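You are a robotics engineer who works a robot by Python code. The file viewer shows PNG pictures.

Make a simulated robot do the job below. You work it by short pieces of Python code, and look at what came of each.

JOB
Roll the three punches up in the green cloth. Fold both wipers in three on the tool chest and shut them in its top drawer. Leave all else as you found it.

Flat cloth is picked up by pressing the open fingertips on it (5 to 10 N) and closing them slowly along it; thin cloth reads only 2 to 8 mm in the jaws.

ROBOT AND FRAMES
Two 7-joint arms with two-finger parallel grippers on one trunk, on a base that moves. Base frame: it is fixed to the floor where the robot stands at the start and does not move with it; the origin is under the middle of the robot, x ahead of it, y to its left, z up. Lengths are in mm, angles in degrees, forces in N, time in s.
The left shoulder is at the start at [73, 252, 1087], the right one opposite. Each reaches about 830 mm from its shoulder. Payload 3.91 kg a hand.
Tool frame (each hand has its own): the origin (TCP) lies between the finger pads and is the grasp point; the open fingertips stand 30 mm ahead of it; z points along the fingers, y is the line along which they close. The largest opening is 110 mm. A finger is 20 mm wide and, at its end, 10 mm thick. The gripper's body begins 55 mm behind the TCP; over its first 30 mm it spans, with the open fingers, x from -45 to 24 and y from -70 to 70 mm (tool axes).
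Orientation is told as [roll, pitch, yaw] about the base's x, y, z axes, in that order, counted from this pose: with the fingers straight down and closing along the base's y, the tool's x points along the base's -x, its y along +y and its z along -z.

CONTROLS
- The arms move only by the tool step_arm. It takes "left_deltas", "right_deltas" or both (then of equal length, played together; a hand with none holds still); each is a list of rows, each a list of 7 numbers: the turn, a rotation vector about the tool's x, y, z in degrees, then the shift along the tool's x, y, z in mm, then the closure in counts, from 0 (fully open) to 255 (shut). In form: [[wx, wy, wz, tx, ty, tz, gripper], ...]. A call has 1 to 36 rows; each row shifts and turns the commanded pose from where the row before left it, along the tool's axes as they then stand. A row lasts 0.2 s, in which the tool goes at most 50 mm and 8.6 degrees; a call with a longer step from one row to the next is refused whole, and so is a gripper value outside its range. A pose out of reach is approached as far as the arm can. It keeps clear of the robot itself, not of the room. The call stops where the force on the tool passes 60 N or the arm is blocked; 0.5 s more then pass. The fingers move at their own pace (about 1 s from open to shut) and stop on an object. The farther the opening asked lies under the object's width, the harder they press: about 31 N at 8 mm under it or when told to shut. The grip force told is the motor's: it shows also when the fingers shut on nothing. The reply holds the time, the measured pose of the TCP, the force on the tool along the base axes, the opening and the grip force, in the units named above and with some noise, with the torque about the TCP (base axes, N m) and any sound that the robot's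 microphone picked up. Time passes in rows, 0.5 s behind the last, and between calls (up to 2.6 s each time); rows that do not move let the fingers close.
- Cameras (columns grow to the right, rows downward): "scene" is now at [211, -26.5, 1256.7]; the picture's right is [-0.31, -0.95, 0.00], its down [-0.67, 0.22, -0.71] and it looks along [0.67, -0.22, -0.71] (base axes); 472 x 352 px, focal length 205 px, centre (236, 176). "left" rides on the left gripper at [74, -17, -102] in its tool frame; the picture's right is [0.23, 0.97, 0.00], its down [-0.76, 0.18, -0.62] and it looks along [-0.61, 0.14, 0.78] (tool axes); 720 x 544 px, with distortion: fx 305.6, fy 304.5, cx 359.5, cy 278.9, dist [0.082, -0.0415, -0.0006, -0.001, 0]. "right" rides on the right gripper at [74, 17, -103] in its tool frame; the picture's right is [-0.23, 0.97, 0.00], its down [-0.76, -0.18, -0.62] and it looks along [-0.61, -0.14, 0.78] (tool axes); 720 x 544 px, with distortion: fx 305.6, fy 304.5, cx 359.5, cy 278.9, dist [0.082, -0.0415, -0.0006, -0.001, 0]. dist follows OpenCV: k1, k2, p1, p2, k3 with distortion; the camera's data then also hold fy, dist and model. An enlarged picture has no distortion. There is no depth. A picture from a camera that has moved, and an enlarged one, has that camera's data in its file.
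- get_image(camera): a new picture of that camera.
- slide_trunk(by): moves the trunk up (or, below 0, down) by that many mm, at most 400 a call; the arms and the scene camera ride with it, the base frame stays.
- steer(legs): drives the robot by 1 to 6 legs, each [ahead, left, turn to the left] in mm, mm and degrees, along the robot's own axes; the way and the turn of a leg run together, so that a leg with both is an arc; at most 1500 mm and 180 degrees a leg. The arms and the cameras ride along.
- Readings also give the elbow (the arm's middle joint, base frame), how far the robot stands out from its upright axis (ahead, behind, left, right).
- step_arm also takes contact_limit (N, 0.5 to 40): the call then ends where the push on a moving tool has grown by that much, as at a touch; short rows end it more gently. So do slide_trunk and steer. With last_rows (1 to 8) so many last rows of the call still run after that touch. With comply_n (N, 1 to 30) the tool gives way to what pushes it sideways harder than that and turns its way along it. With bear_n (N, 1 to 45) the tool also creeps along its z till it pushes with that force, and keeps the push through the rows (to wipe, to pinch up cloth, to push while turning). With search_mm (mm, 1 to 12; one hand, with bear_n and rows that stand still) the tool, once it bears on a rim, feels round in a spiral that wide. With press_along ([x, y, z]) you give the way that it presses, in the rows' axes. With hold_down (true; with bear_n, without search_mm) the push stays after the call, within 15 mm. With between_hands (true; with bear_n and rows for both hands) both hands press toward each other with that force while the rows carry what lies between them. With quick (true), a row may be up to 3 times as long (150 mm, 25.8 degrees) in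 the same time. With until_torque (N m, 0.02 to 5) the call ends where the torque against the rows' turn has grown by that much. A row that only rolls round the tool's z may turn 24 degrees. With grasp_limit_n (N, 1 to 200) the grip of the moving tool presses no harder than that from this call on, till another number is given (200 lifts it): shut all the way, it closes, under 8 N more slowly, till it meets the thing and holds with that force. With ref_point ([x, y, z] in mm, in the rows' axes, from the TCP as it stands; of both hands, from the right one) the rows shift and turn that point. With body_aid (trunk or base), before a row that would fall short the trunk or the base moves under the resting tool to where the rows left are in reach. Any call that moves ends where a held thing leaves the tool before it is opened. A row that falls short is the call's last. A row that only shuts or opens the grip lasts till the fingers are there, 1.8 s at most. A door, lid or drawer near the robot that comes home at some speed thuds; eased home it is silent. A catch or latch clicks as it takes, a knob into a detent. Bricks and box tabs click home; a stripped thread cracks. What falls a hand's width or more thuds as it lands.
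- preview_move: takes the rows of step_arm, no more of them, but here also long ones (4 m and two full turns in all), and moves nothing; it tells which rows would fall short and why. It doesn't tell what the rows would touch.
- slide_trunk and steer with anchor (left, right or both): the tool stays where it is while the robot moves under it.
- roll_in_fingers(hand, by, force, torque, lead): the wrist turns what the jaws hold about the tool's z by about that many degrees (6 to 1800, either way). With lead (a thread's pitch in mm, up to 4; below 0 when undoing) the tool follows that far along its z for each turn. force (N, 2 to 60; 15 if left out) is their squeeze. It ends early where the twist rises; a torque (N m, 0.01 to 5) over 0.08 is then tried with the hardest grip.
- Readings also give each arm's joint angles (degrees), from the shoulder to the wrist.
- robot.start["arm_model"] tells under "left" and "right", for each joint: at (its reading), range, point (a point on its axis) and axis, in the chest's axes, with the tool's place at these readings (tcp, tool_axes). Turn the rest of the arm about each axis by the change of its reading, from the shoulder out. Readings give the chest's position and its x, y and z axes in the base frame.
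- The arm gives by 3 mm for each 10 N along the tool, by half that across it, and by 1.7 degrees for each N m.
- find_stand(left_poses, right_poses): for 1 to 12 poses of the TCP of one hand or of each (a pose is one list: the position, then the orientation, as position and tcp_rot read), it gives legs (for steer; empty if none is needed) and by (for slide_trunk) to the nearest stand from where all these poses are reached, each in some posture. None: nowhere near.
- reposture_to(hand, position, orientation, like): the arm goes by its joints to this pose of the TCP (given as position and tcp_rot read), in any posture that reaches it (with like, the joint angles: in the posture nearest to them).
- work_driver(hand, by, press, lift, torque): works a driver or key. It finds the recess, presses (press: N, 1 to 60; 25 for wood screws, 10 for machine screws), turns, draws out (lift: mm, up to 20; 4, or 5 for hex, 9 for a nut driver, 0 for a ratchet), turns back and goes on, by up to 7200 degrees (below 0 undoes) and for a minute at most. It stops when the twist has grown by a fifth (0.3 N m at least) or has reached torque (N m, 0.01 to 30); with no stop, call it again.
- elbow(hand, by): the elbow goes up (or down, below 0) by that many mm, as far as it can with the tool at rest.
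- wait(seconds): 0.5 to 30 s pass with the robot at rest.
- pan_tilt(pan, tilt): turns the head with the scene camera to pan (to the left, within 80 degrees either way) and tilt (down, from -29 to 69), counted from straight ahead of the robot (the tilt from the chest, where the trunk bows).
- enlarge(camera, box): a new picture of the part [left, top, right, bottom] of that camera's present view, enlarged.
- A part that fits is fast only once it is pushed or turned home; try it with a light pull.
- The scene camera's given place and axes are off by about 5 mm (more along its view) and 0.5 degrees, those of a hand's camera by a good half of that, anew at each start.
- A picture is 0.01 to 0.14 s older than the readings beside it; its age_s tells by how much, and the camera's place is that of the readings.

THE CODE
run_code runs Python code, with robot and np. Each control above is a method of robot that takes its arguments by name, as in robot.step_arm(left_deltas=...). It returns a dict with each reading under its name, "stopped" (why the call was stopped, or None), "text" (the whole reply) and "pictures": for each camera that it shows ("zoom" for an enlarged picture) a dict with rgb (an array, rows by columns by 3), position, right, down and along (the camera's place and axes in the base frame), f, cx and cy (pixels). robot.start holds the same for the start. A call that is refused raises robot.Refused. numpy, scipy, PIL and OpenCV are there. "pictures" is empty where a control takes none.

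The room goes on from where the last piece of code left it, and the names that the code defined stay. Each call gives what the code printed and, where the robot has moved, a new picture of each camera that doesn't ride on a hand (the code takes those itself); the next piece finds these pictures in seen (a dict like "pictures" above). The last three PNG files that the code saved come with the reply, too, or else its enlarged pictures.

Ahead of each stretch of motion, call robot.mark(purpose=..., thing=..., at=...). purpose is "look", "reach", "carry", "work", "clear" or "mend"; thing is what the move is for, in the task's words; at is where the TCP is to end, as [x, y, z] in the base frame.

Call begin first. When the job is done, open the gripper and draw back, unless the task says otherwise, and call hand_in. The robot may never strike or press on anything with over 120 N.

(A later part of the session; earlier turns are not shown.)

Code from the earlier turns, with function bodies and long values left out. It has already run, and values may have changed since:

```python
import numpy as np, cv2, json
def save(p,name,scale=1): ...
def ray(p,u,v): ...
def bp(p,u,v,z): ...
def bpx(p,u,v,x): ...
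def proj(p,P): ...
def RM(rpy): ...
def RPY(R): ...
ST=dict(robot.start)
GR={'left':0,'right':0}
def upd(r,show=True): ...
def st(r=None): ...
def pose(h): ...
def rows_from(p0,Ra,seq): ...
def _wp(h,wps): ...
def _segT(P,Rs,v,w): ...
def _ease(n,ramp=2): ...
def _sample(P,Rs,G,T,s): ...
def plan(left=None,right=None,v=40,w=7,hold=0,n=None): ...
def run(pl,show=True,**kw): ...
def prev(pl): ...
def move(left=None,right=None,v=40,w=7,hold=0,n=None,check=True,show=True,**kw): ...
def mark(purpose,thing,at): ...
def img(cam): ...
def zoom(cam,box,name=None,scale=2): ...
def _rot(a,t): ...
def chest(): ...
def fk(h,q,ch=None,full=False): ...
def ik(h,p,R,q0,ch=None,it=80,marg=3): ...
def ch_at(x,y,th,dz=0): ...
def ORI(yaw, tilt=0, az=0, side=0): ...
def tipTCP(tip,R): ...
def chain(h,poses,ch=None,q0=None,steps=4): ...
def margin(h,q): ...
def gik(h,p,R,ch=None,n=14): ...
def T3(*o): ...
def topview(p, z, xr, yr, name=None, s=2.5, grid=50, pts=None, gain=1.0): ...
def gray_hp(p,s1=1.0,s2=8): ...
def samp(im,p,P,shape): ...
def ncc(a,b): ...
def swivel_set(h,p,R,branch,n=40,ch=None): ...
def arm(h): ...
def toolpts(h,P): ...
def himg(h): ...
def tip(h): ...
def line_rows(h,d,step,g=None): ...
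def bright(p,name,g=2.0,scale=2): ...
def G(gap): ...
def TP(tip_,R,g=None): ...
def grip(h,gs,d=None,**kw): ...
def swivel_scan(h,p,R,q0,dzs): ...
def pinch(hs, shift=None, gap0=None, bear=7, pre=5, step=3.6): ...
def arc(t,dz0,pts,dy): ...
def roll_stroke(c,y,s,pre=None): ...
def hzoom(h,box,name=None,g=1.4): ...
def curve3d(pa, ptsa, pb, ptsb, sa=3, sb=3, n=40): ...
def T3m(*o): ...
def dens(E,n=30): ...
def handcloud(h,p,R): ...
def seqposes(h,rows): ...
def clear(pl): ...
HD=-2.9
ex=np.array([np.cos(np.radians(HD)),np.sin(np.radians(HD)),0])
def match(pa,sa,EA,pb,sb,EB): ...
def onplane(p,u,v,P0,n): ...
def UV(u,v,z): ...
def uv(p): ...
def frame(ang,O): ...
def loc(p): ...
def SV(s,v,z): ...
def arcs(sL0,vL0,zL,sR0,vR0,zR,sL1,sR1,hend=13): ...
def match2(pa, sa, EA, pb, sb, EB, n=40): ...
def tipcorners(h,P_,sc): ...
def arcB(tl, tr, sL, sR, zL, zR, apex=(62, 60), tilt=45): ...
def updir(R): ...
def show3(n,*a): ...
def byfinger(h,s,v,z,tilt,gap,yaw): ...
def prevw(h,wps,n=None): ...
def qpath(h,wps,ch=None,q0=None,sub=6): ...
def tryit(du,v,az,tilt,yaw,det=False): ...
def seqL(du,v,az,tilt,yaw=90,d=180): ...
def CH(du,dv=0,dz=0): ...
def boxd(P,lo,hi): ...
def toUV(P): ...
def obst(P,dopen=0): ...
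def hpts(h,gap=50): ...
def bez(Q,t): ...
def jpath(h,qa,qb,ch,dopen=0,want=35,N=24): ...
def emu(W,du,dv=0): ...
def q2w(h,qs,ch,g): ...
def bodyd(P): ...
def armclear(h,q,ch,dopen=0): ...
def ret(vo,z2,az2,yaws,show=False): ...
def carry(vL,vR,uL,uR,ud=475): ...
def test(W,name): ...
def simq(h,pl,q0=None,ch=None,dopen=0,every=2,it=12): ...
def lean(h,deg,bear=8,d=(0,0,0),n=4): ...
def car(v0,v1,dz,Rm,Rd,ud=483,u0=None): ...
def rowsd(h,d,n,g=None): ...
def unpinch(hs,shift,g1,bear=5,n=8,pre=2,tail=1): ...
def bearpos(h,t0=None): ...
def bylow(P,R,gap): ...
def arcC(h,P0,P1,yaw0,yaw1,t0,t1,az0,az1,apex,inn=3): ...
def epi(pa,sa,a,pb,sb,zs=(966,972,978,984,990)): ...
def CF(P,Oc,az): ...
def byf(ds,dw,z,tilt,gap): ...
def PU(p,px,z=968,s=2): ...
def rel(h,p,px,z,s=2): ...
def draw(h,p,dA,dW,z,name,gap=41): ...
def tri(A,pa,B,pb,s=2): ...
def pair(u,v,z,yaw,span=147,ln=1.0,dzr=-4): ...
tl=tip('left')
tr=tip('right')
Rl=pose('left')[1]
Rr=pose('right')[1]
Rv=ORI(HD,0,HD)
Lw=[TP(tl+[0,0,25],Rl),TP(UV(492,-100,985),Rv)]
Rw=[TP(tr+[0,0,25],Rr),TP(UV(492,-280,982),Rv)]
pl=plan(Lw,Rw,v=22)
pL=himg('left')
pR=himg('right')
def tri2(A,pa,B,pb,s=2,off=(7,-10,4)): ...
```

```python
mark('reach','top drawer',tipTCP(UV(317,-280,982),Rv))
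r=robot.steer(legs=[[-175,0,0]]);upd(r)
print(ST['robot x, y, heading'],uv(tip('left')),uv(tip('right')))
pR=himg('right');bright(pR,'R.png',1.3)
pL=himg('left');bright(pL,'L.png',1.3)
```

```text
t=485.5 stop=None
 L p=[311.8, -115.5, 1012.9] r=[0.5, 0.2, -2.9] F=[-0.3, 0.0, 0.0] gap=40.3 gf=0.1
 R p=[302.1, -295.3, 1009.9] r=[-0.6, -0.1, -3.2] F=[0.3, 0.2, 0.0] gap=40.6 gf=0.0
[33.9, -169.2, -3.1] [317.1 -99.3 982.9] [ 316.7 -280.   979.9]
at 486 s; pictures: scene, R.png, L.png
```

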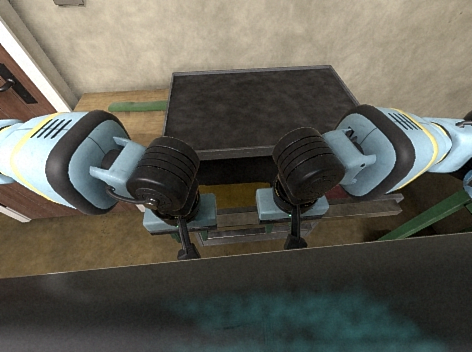

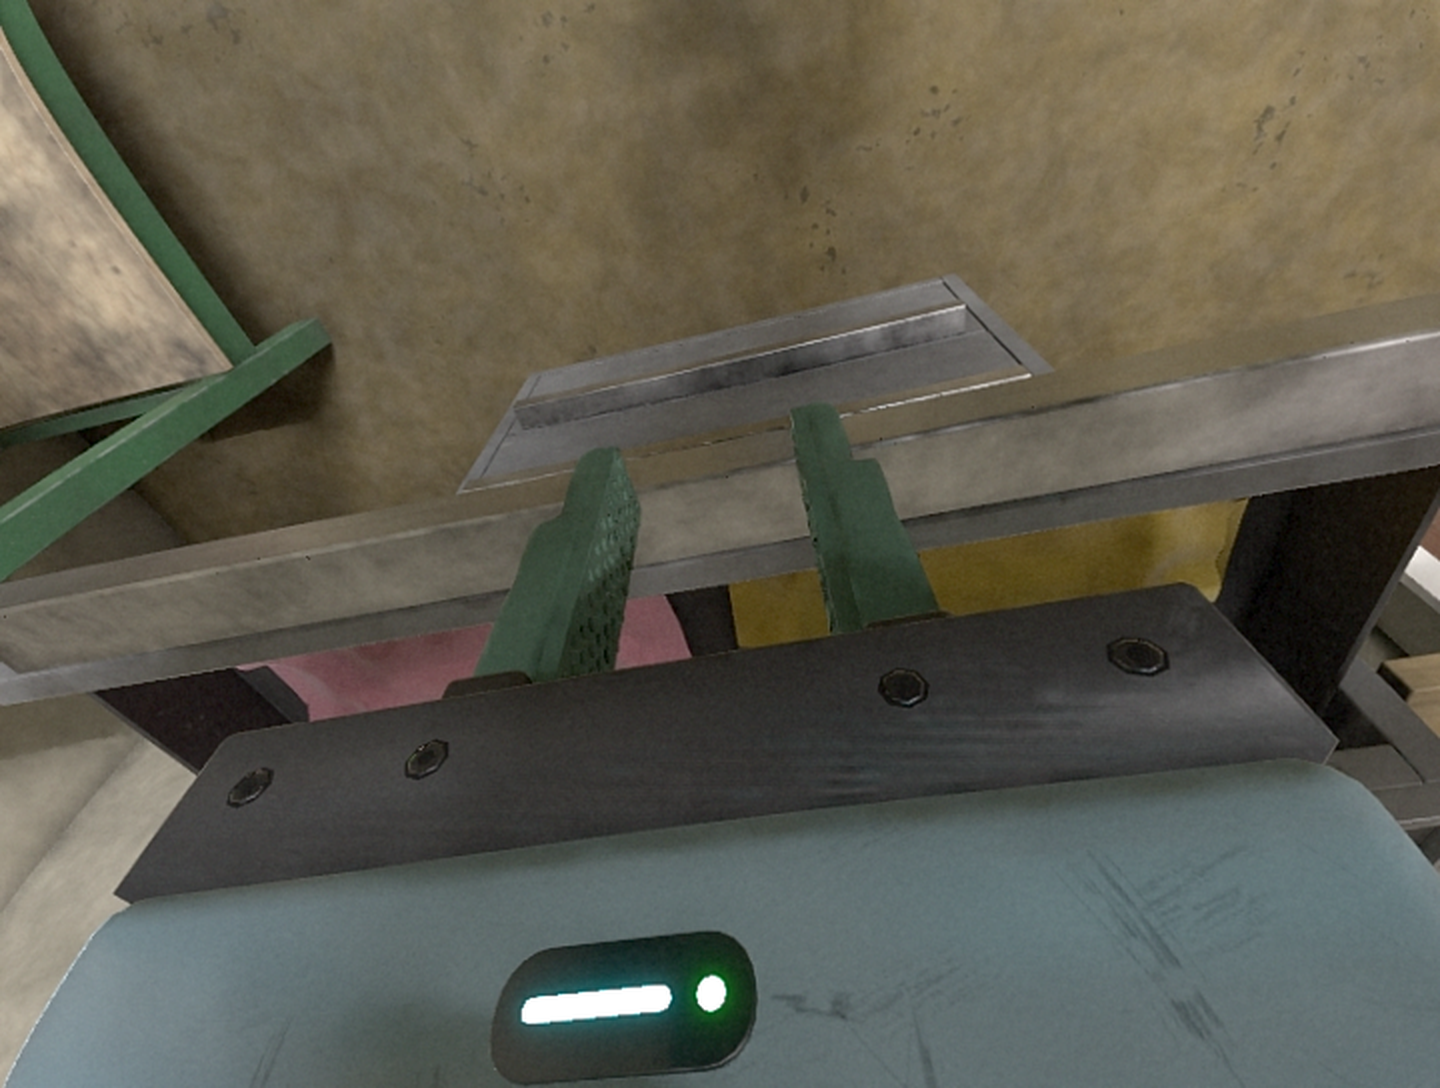

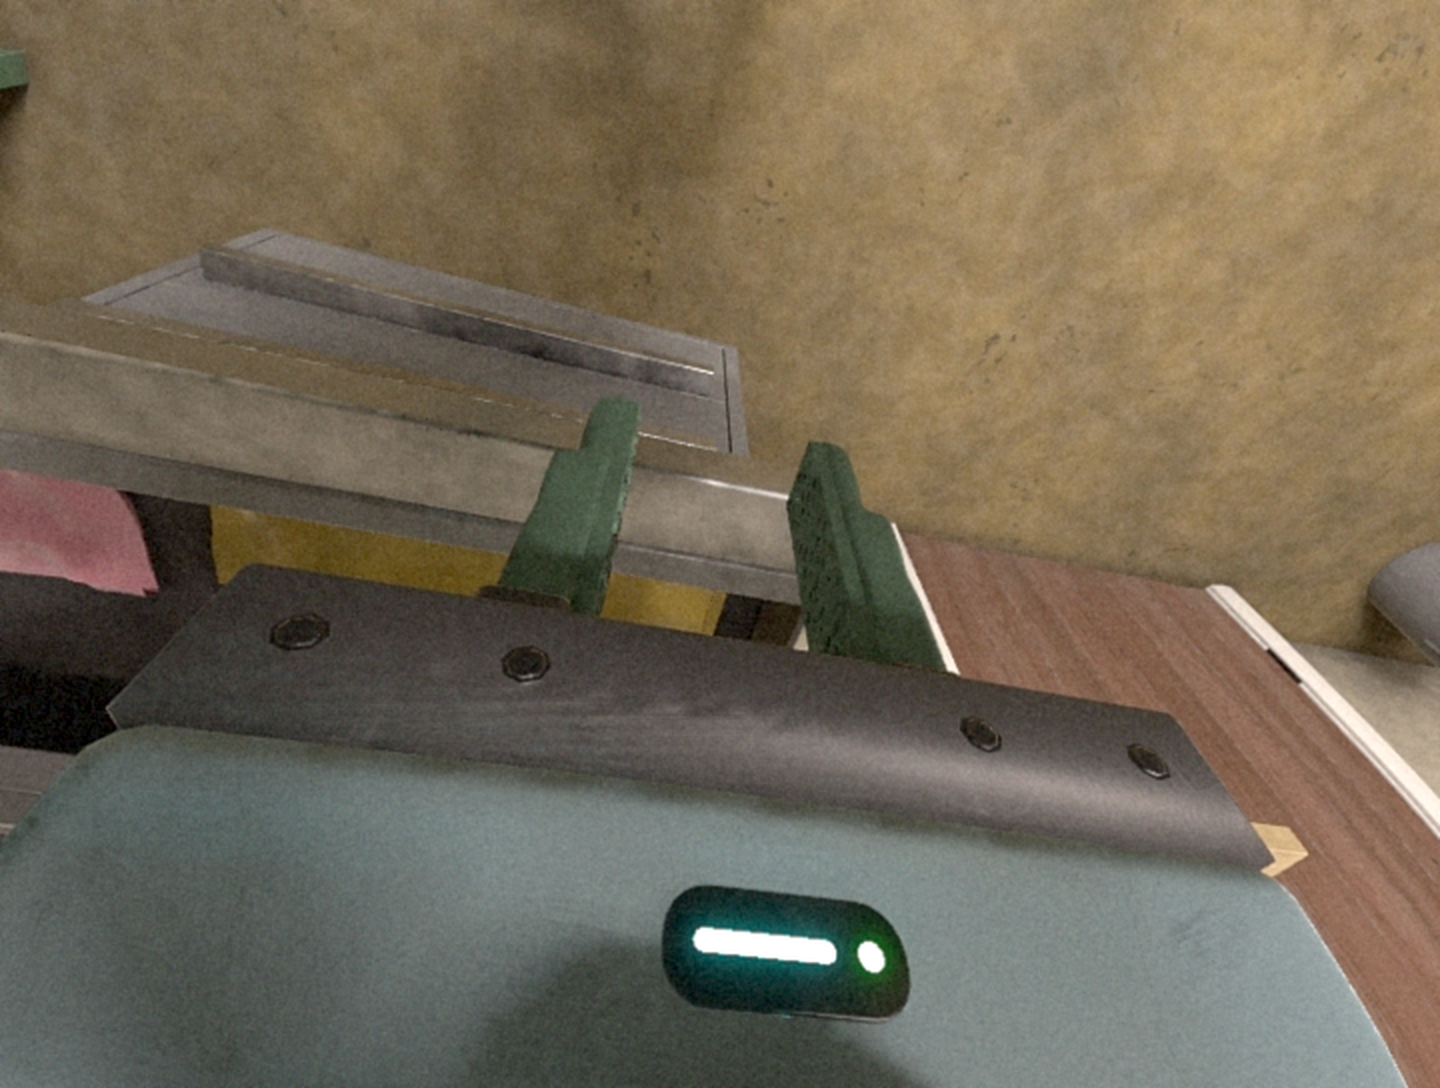

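```python
for n,px,z in [('top front',(1000,415),932),('top front2',(400,535),932),('bot front',(1000,385),908),('top back',(1000,492),932),('panel back',(1000,535),936)]: print(n,PU(pR,px,z))
Rp=ORI(HD,4,HD);Rq=ORI(HD,15,HD)
Rw=[TP(UV(322,-286,945),Rv,G(25)),TP(UV(331,-292,912),Rp,G(14))]
pl=plan(None,Rw,v=18);print(prev(pl));clear(pl);simq('right',pl,dopen=181,every=3)
Rw2=Rw+[TP(UV(420,-292,912),Rp),TP(UV(527,-292,912),Rp)]
pl=plan(None,Rw2,v=18);print(prev(pl));clear(pl);simq('right',pl,dopen=0,every=3)
```

```text
top front [ 348. -195.  932.]
top front2 [ 348. -404.  932.]
bot front [ 350. -187.  908.]
top back [ 377. -194.  932.]
panel back [ 393. -194.  936.]
every row is in reach
clear [39, 42, 46, 50, 54, 57]
span [182, 185, 190, 197, 203, 206]
   2 [92, 36, -96, 135, 75, -88, 99] 0 elb [ 342. -593. 1186.] wr [ 322. -286. 1166.] 167
   5 [89, 37, -101, 134, 66, -85, 99] 0 elb [ 336. -597. 1172.] wr [ 316. -292. 1131.] 134
every row is in reach
clear [39, 42, 46, 51, 57, 58, 58, 59, 59, 64, 73, 83, 83, 85, 90, 96, 99]
span [182, 185, 190, 199, 206, 208, 210, 215, 222, 230, 238, 248, 258, 269, 281, 289, 294]
   2 [91, 36, -96, 135, 75, -88, 99] 0 elb [ 342. -593. 1185.] wr [ 322. -286. 1165.] 245
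   5 [89, 37, -100, 133, 66, -85, 97] 0 elb [ 336. -599. 1173.] wr [ 326. -293. 1131.] 221
   8 [91, 36, -98, 122, 70, -82, 87] 0 elb [ 340. -594. 1180.] wr [ 386. -292. 1131.] 176
   11 [91, 34, -96, 110, 73, -81, 78] 0 elb [ 348. -582. 1182.] wr [ 441. -292. 1131.] 137
   14 [91, 30, -95, 98, 75, -80, 69] 0 elb [ 357. -564. 1182.] wr [ 494. -292. 1131.] 108
at 486 s; pictures: scene
```

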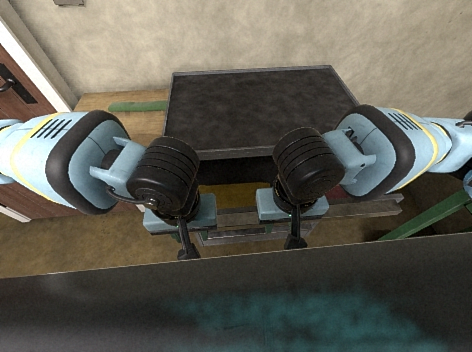

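```python
Rp=ORI(HD,3,HD)
Rw=[TP(UV(319,-286,945),ORI(HD,1.5,HD)),TP(UV(323,-291,919),Rp),TP(UV(333,-292,913),Rp)]
mark('reach','top drawer',Rw[-1][0]);r=move(None,Rw,v=18)
Rw=[TP(UV(503,-292,913),Rp)]
mark('work','top drawer',Rw[-1][0])
d=UV(503,-292,913)-tip('right');L=np.linalg.norm(d);p,R=pose('right');dd=R.T@d/L
stp=np.array([3,4,6,9,12]+[13]*8+[11,8,6,4,3],float);stp*=L/stp.sum()
r=robot.step_arm(right_deltas=[[0,0,0,*map(float,dd*s),float(GR['right'])] for s in stp]);upd(r)
print(r['text'][:600]);print(uv(tip('right')))
pR=himg('right');bright(pR,'R.png',1.3)
pL=himg('left');bright(pL,'L.png',1.3)
```

```text
t=487.5 stop=None
 L p=[310.9, -115.3, 1013.1] r=[0.5, 0.2, -2.9] F=[-0.4, 0.4, -0.2] gap=40.3 gf=0.0
 R p=[315.3, -308.4, 943.2] r=[-0.1, -2.8, -2.8] F=[0.1, -0.2, 0.4] gap=40.6 gf=0.0
t=491.4 stop=None
 L p=[310.5, -115.3, 1013.4] r=[0.5, 0.1, -2.9] F=[-0.4, 0.5, -0.1] gap=40.3 gf=0.1
 R p=[485.4, -317.0, 942.6] r=[0.0, -2.7, -2.9] F=[-3.6, 0.9, -0.1] gap=40.3 gf=0.1
time_s: 491.4
left_position: [310.5, -115.3, 1013.4]
left_tcp_rot: [0.5, 0.1, -2.9]
left_ft_force: [-0.4, 0.5, -0.1]
left_torque: [-0.08, -0.06, -0.01]
left_finger_gap: 40.3
left_grasp_force: 0.1
left_joint angles: [96.6, 26.2, -92.6, 132.2, -96.8, 90.1, -73.4]
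left_elbow: [386.1, 182.2, 1208.9]
right_position: [485.4, -317.0, 942.6]
right_tcp_rot: [0.0, -2.7, -2.9]
right_ft_force: [-3.6, 0.9, -0.1]
right_torque: [0.03, 0.15, -0.06]
right_finger_gap: 40.3
right_grasp_force: 0.1
right_joint angles: [86.5, 30.5, -87.9, 98.8, 73.1, -85.3, 68.2]
right_elbow: [322.1, -582.1, 1160.1]
right joints al
[ 502.2 -292.   912.6]
at 491 s; pictures: scene, R.png, L.png
```

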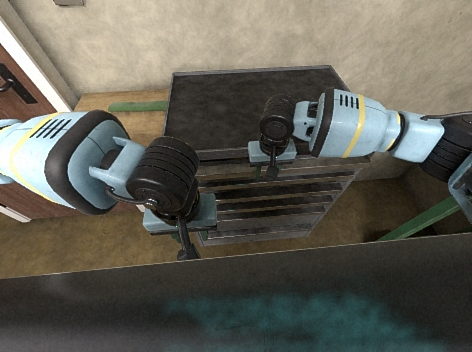

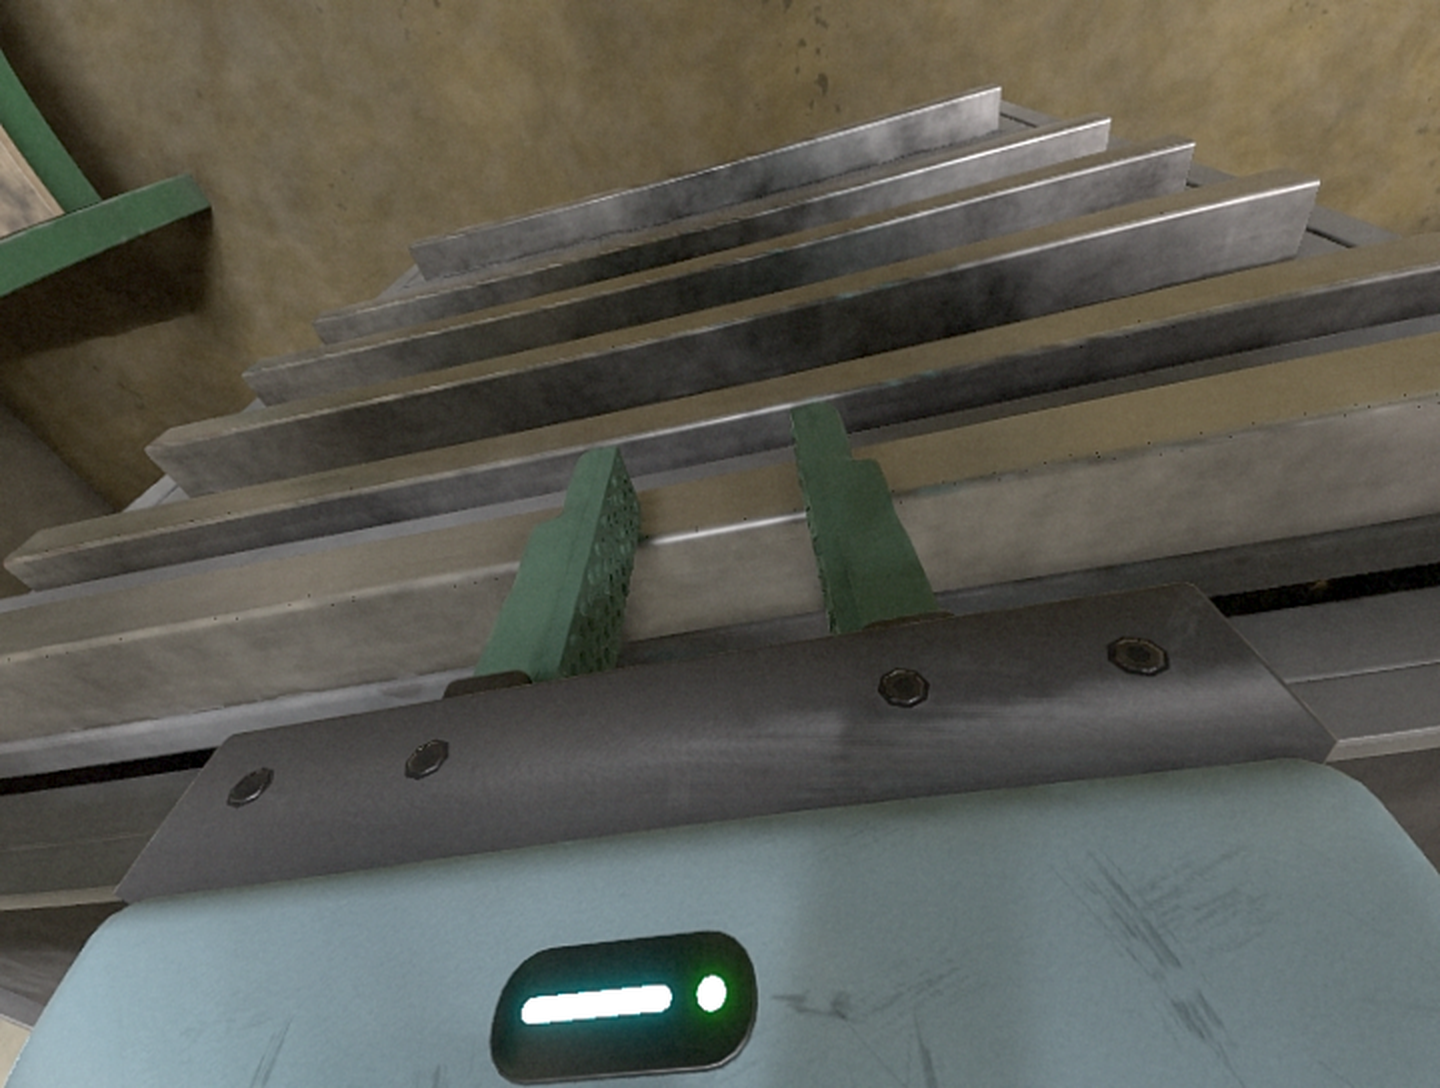

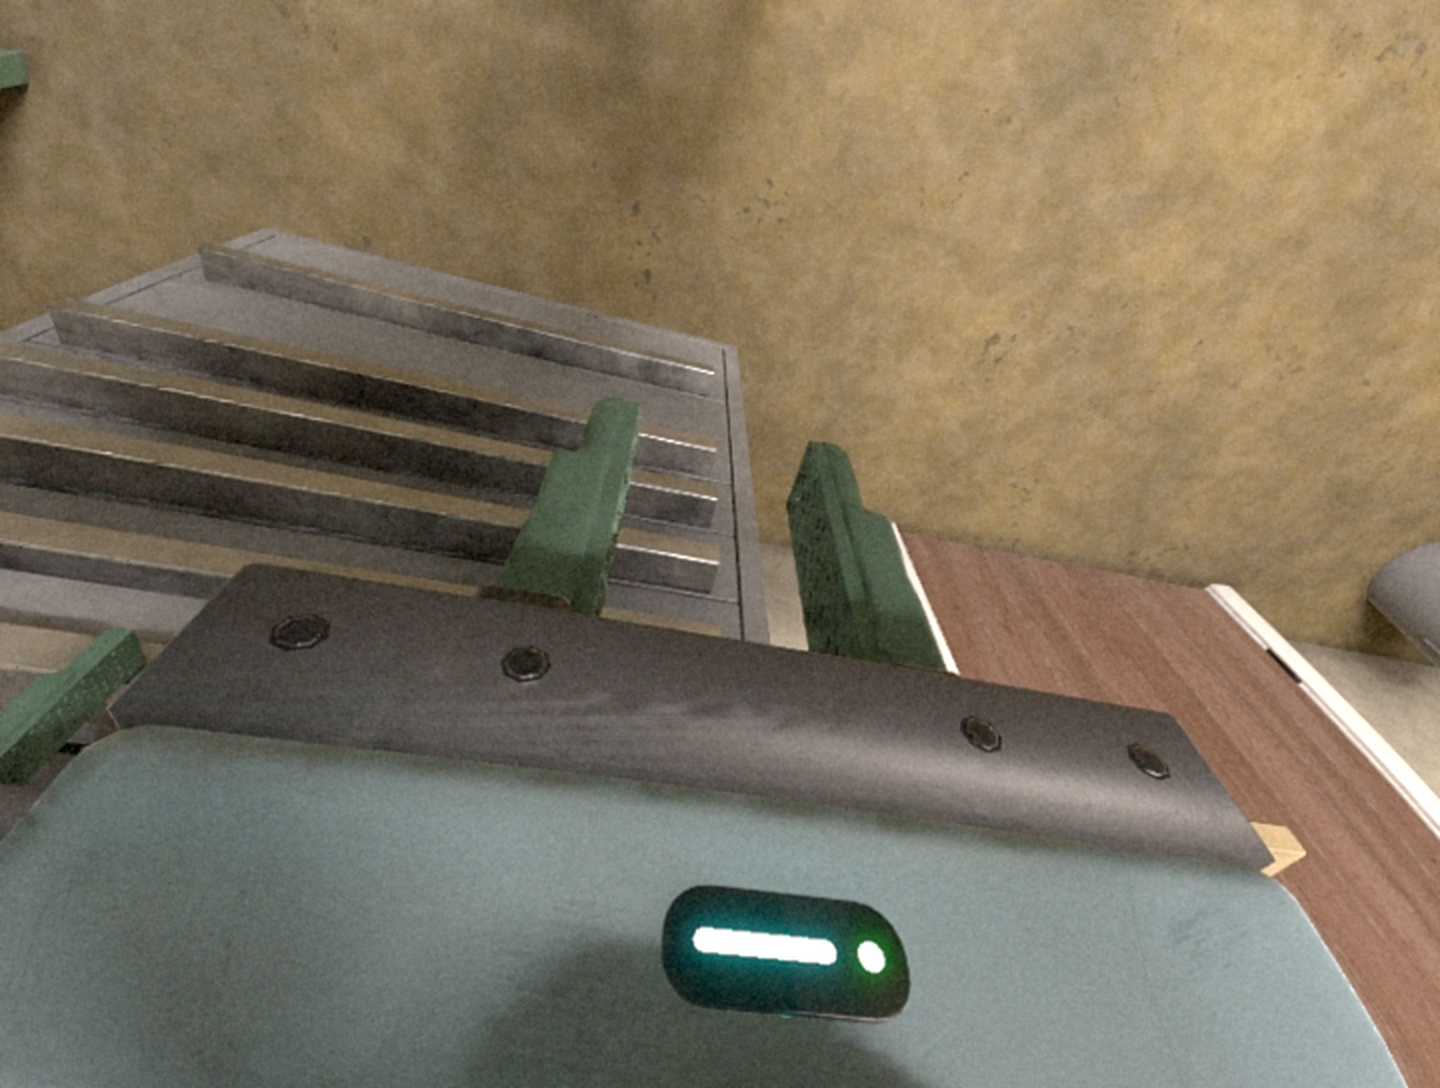

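```python
mark('work','top drawer',tipTCP(UV(524,-292,913),Rp))
r=robot.step_arm(right_deltas=line_rows('right',32*ex,2.0),contact_limit=9);upd(r)
print(r['stopped']);print([l for l in r['text'].split('\n') if 'sound' in l.lower() or 'click' in l.lower() or 'thud' in l.lower()]);print(uv(tip('right')))
pR=himg('right');bright(pR,'R.png',1.3)
pz=zoom('scene',[170,120,390,250],'Y.png',2)
```

```text
t=494.6 stop=stopped in row 13 (right hand): the force on the tool changed by as much as was asked; the commanded pose now lies on the row's line, as far along as the tool got
 L p=[310.5, -115.3, 1013.2] r=[0.5, 0.2, -2.9] F=[-0.4, 0.6, -0.1] gap=40.3 gf=0.1
 R p=[506.0, -317.9, 942.7] r=[-0.2, -2.3, -2.9] F=[-3.4, -0.5, 0.0] gap=40.6 gf=0.3
stopped in row 13 (right hand): the force on the tool changed by as much as was asked; the commanded pose now lies on the row's line, as far along as the tool got
['heard: click']
[ 522.6 -292.   912.7]
at 495 s; pictures: scene, R.png, Y.png
```

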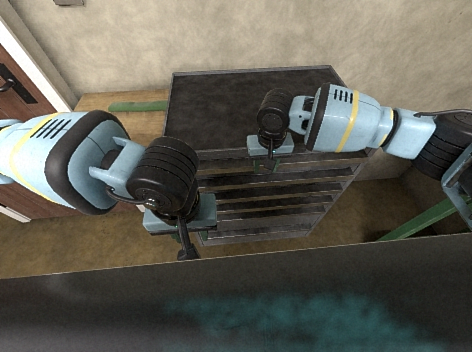

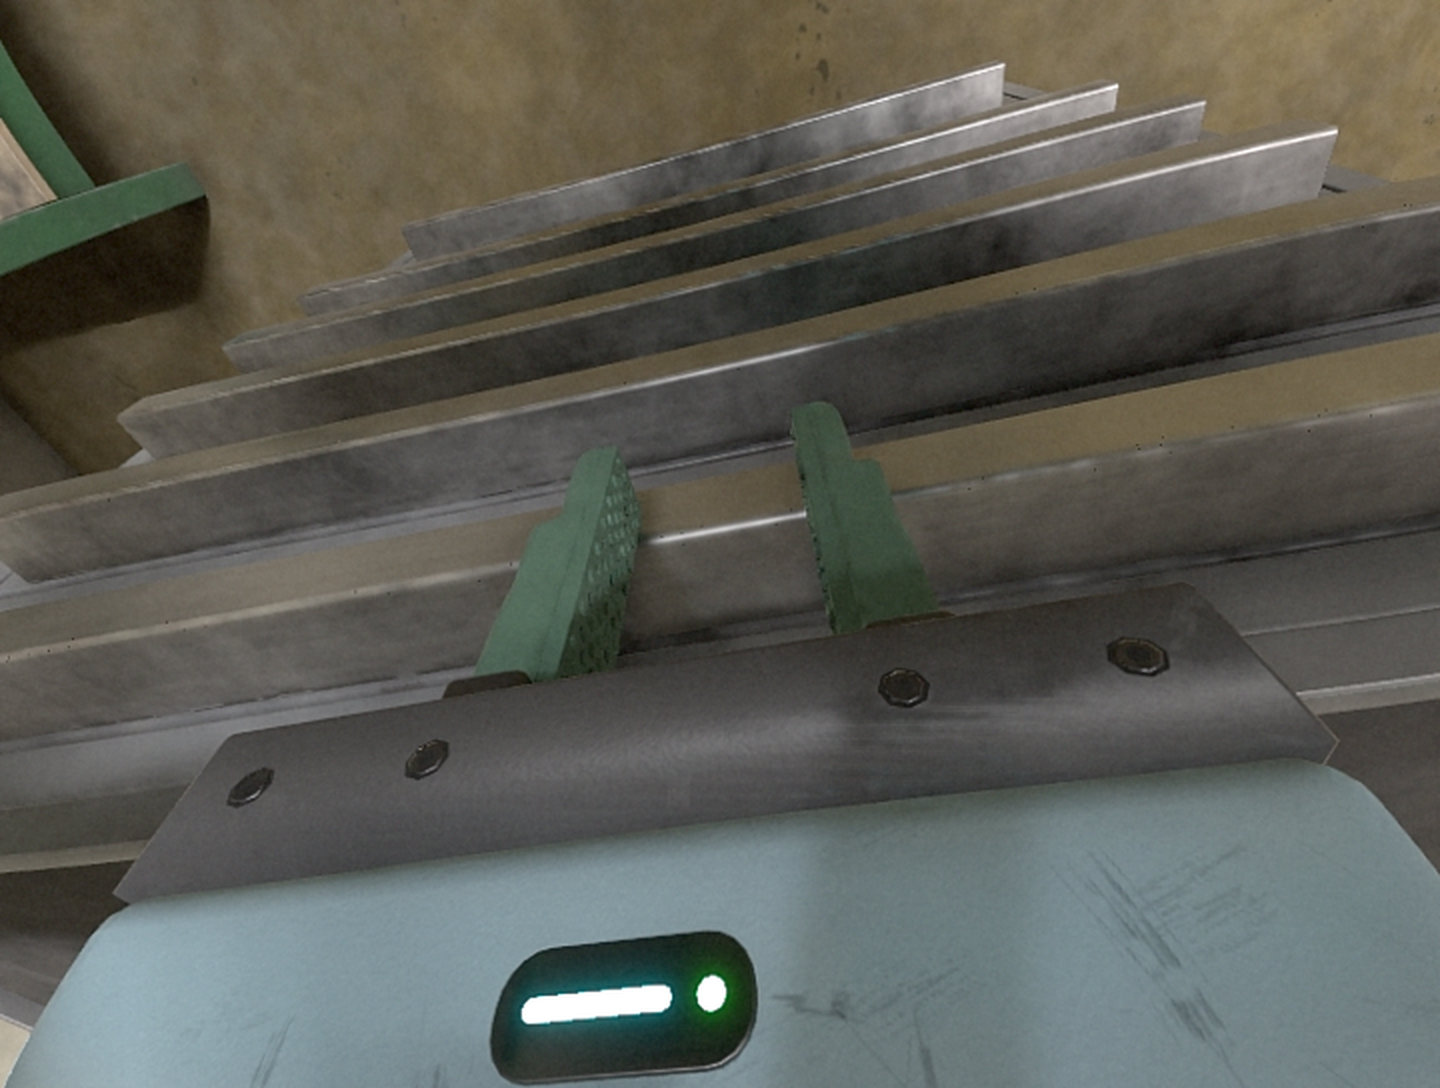

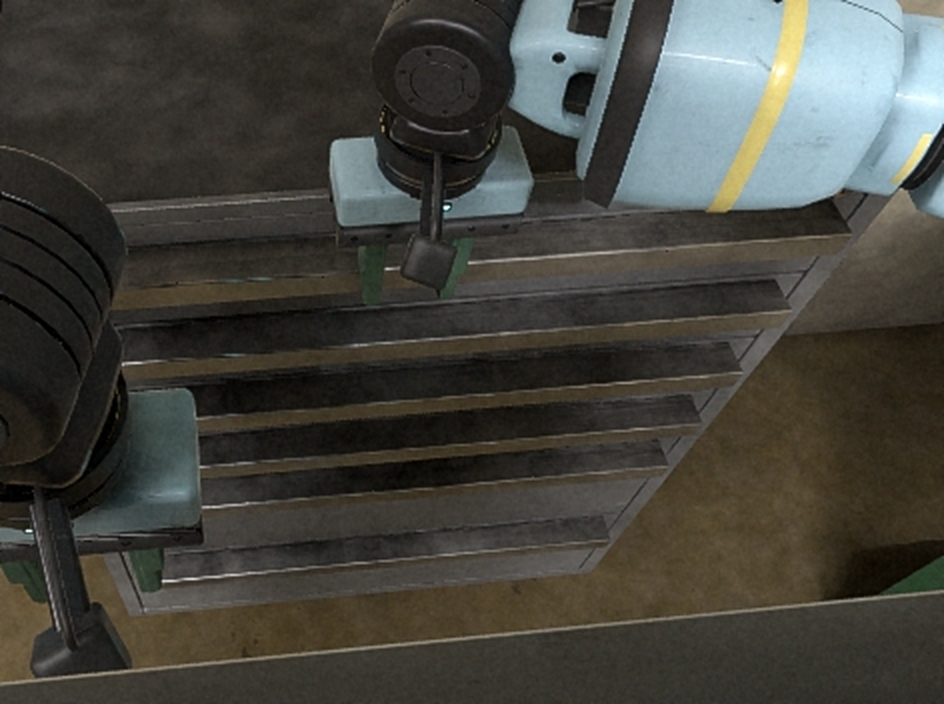

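```python
Rw=[TP(UV(480,-294,920),Rp),TP(UV(350,-310,975),Rv)]
mark('clear','top drawer',Rw[-1][0]);r=move(None,Rw,v=28)
print([l for l in r['text'].split('\n') if 'heard' in l])
pz=zoom('scene',[290,125,380,192],'Y.png',2)
pg=zoom('scene',[100,82,176,132],'G.png',2)
pR=himg('right');bright(pR,'R.png',1.3)
```

```text
t=496.8 stop=None
 L p=[310.9, -115.3, 1013.1] r=[0.5, 0.2, -2.9] F=[0.0, 0.4, 0.0] gap=40.3 gf=0.0
 R p=[333.7, -327.3, 1003.0] r=[0.1, -0.7, -2.9] F=[0.1, -0.1, -0.2] gap=40.6 gf=0.1
[]
at 497 s; pictures: scene, Y.png, G.png, R.png
```

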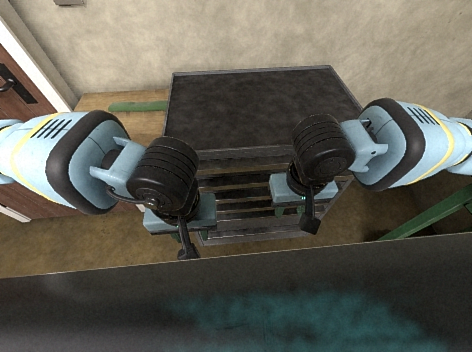

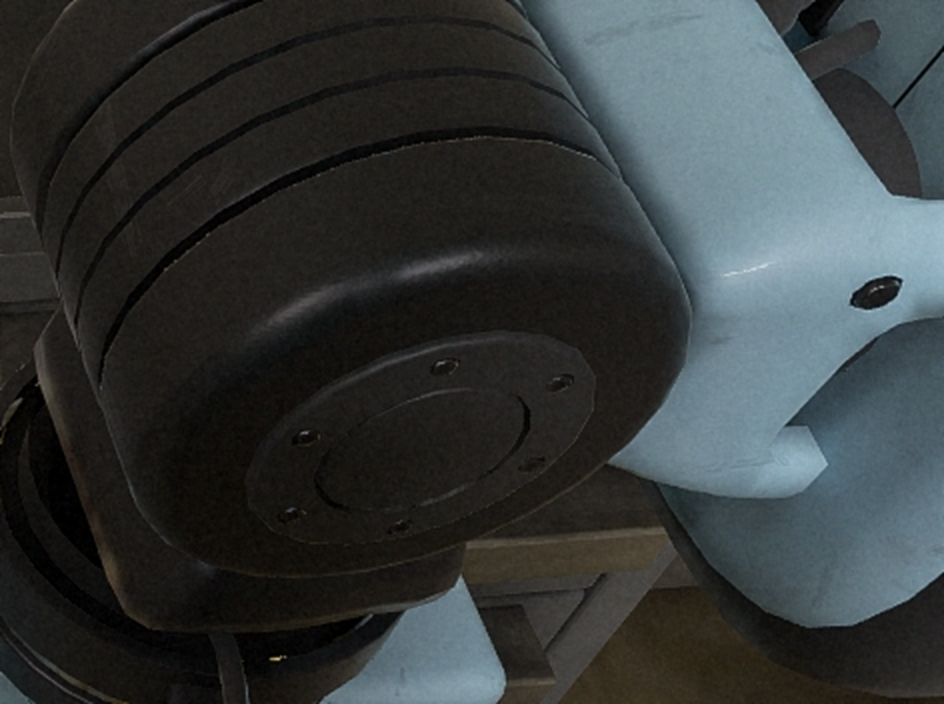

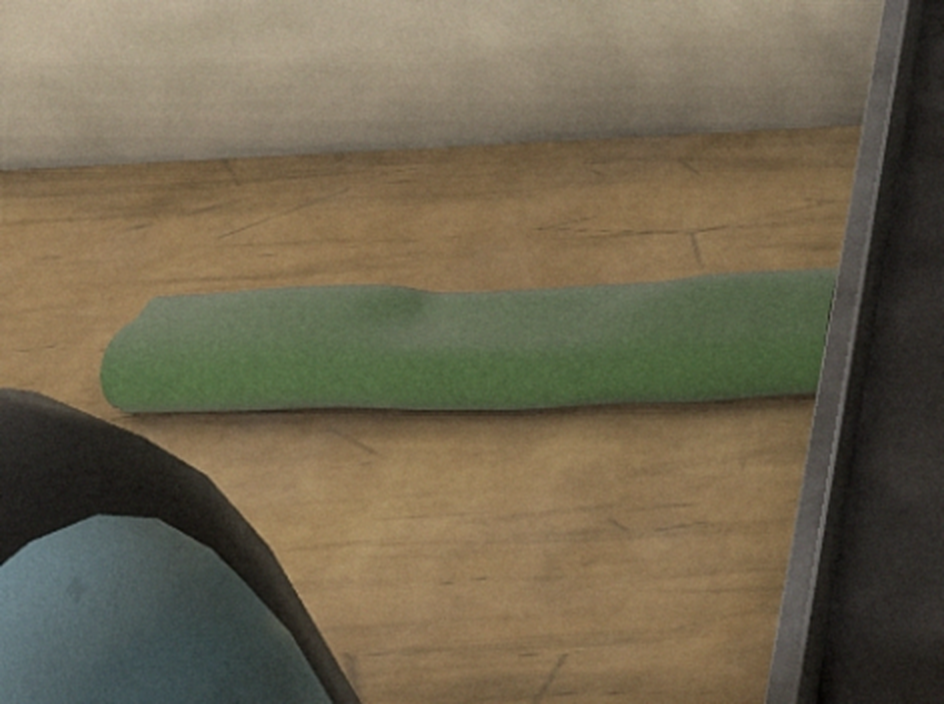

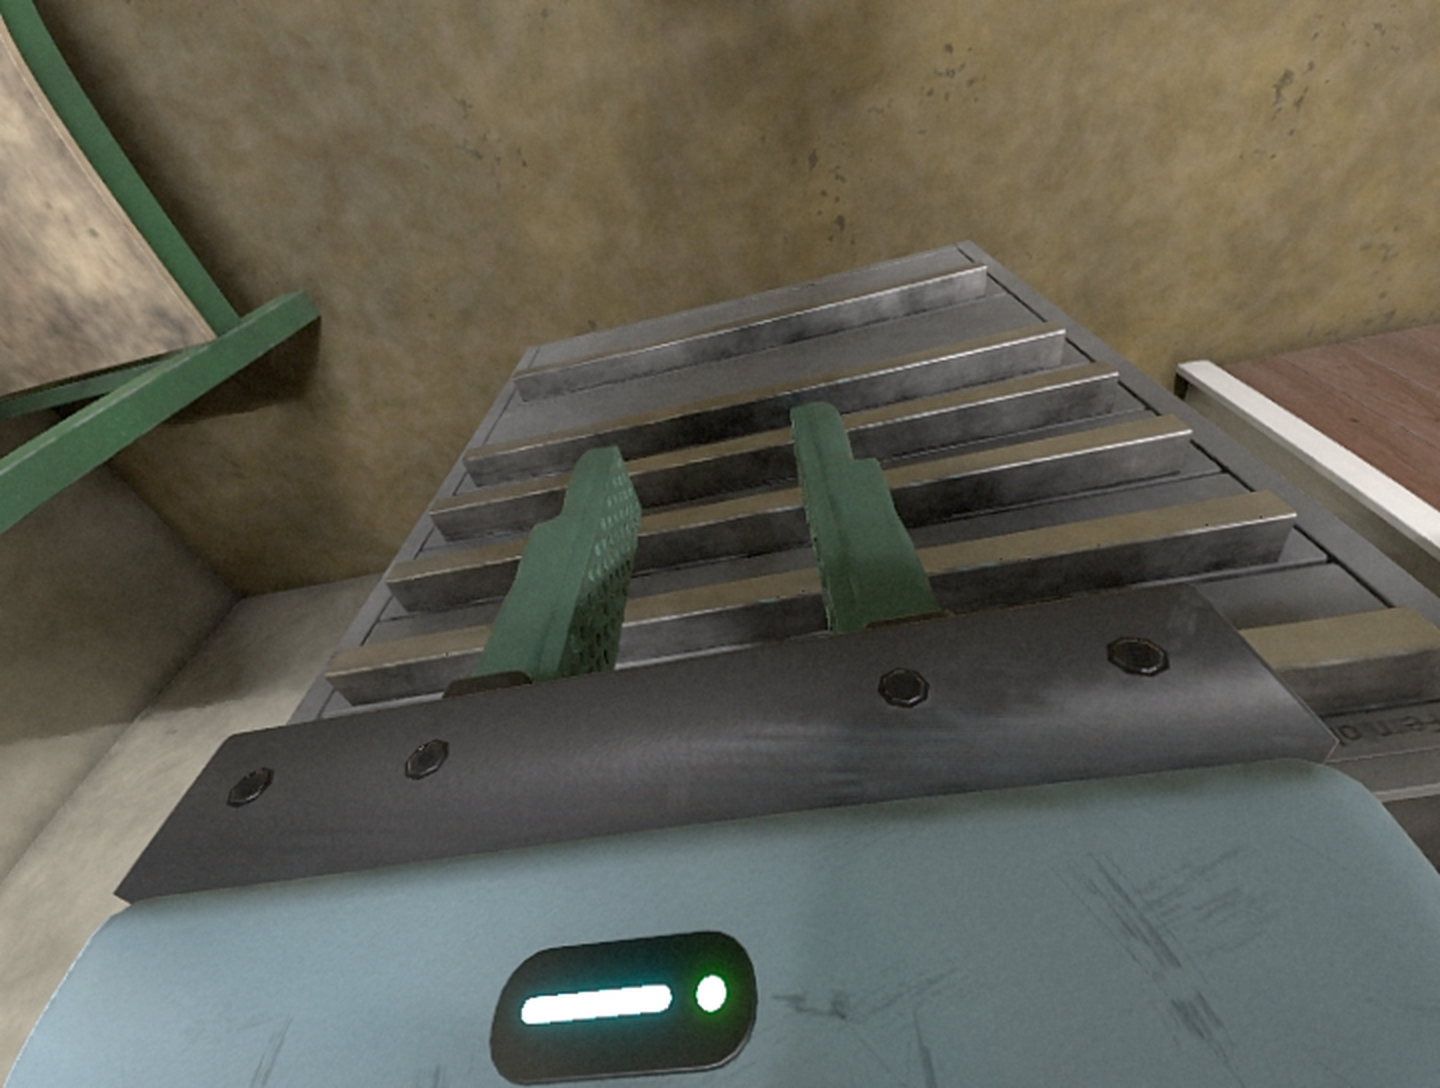

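Request:
hand_in()

```text
Handed in.
```

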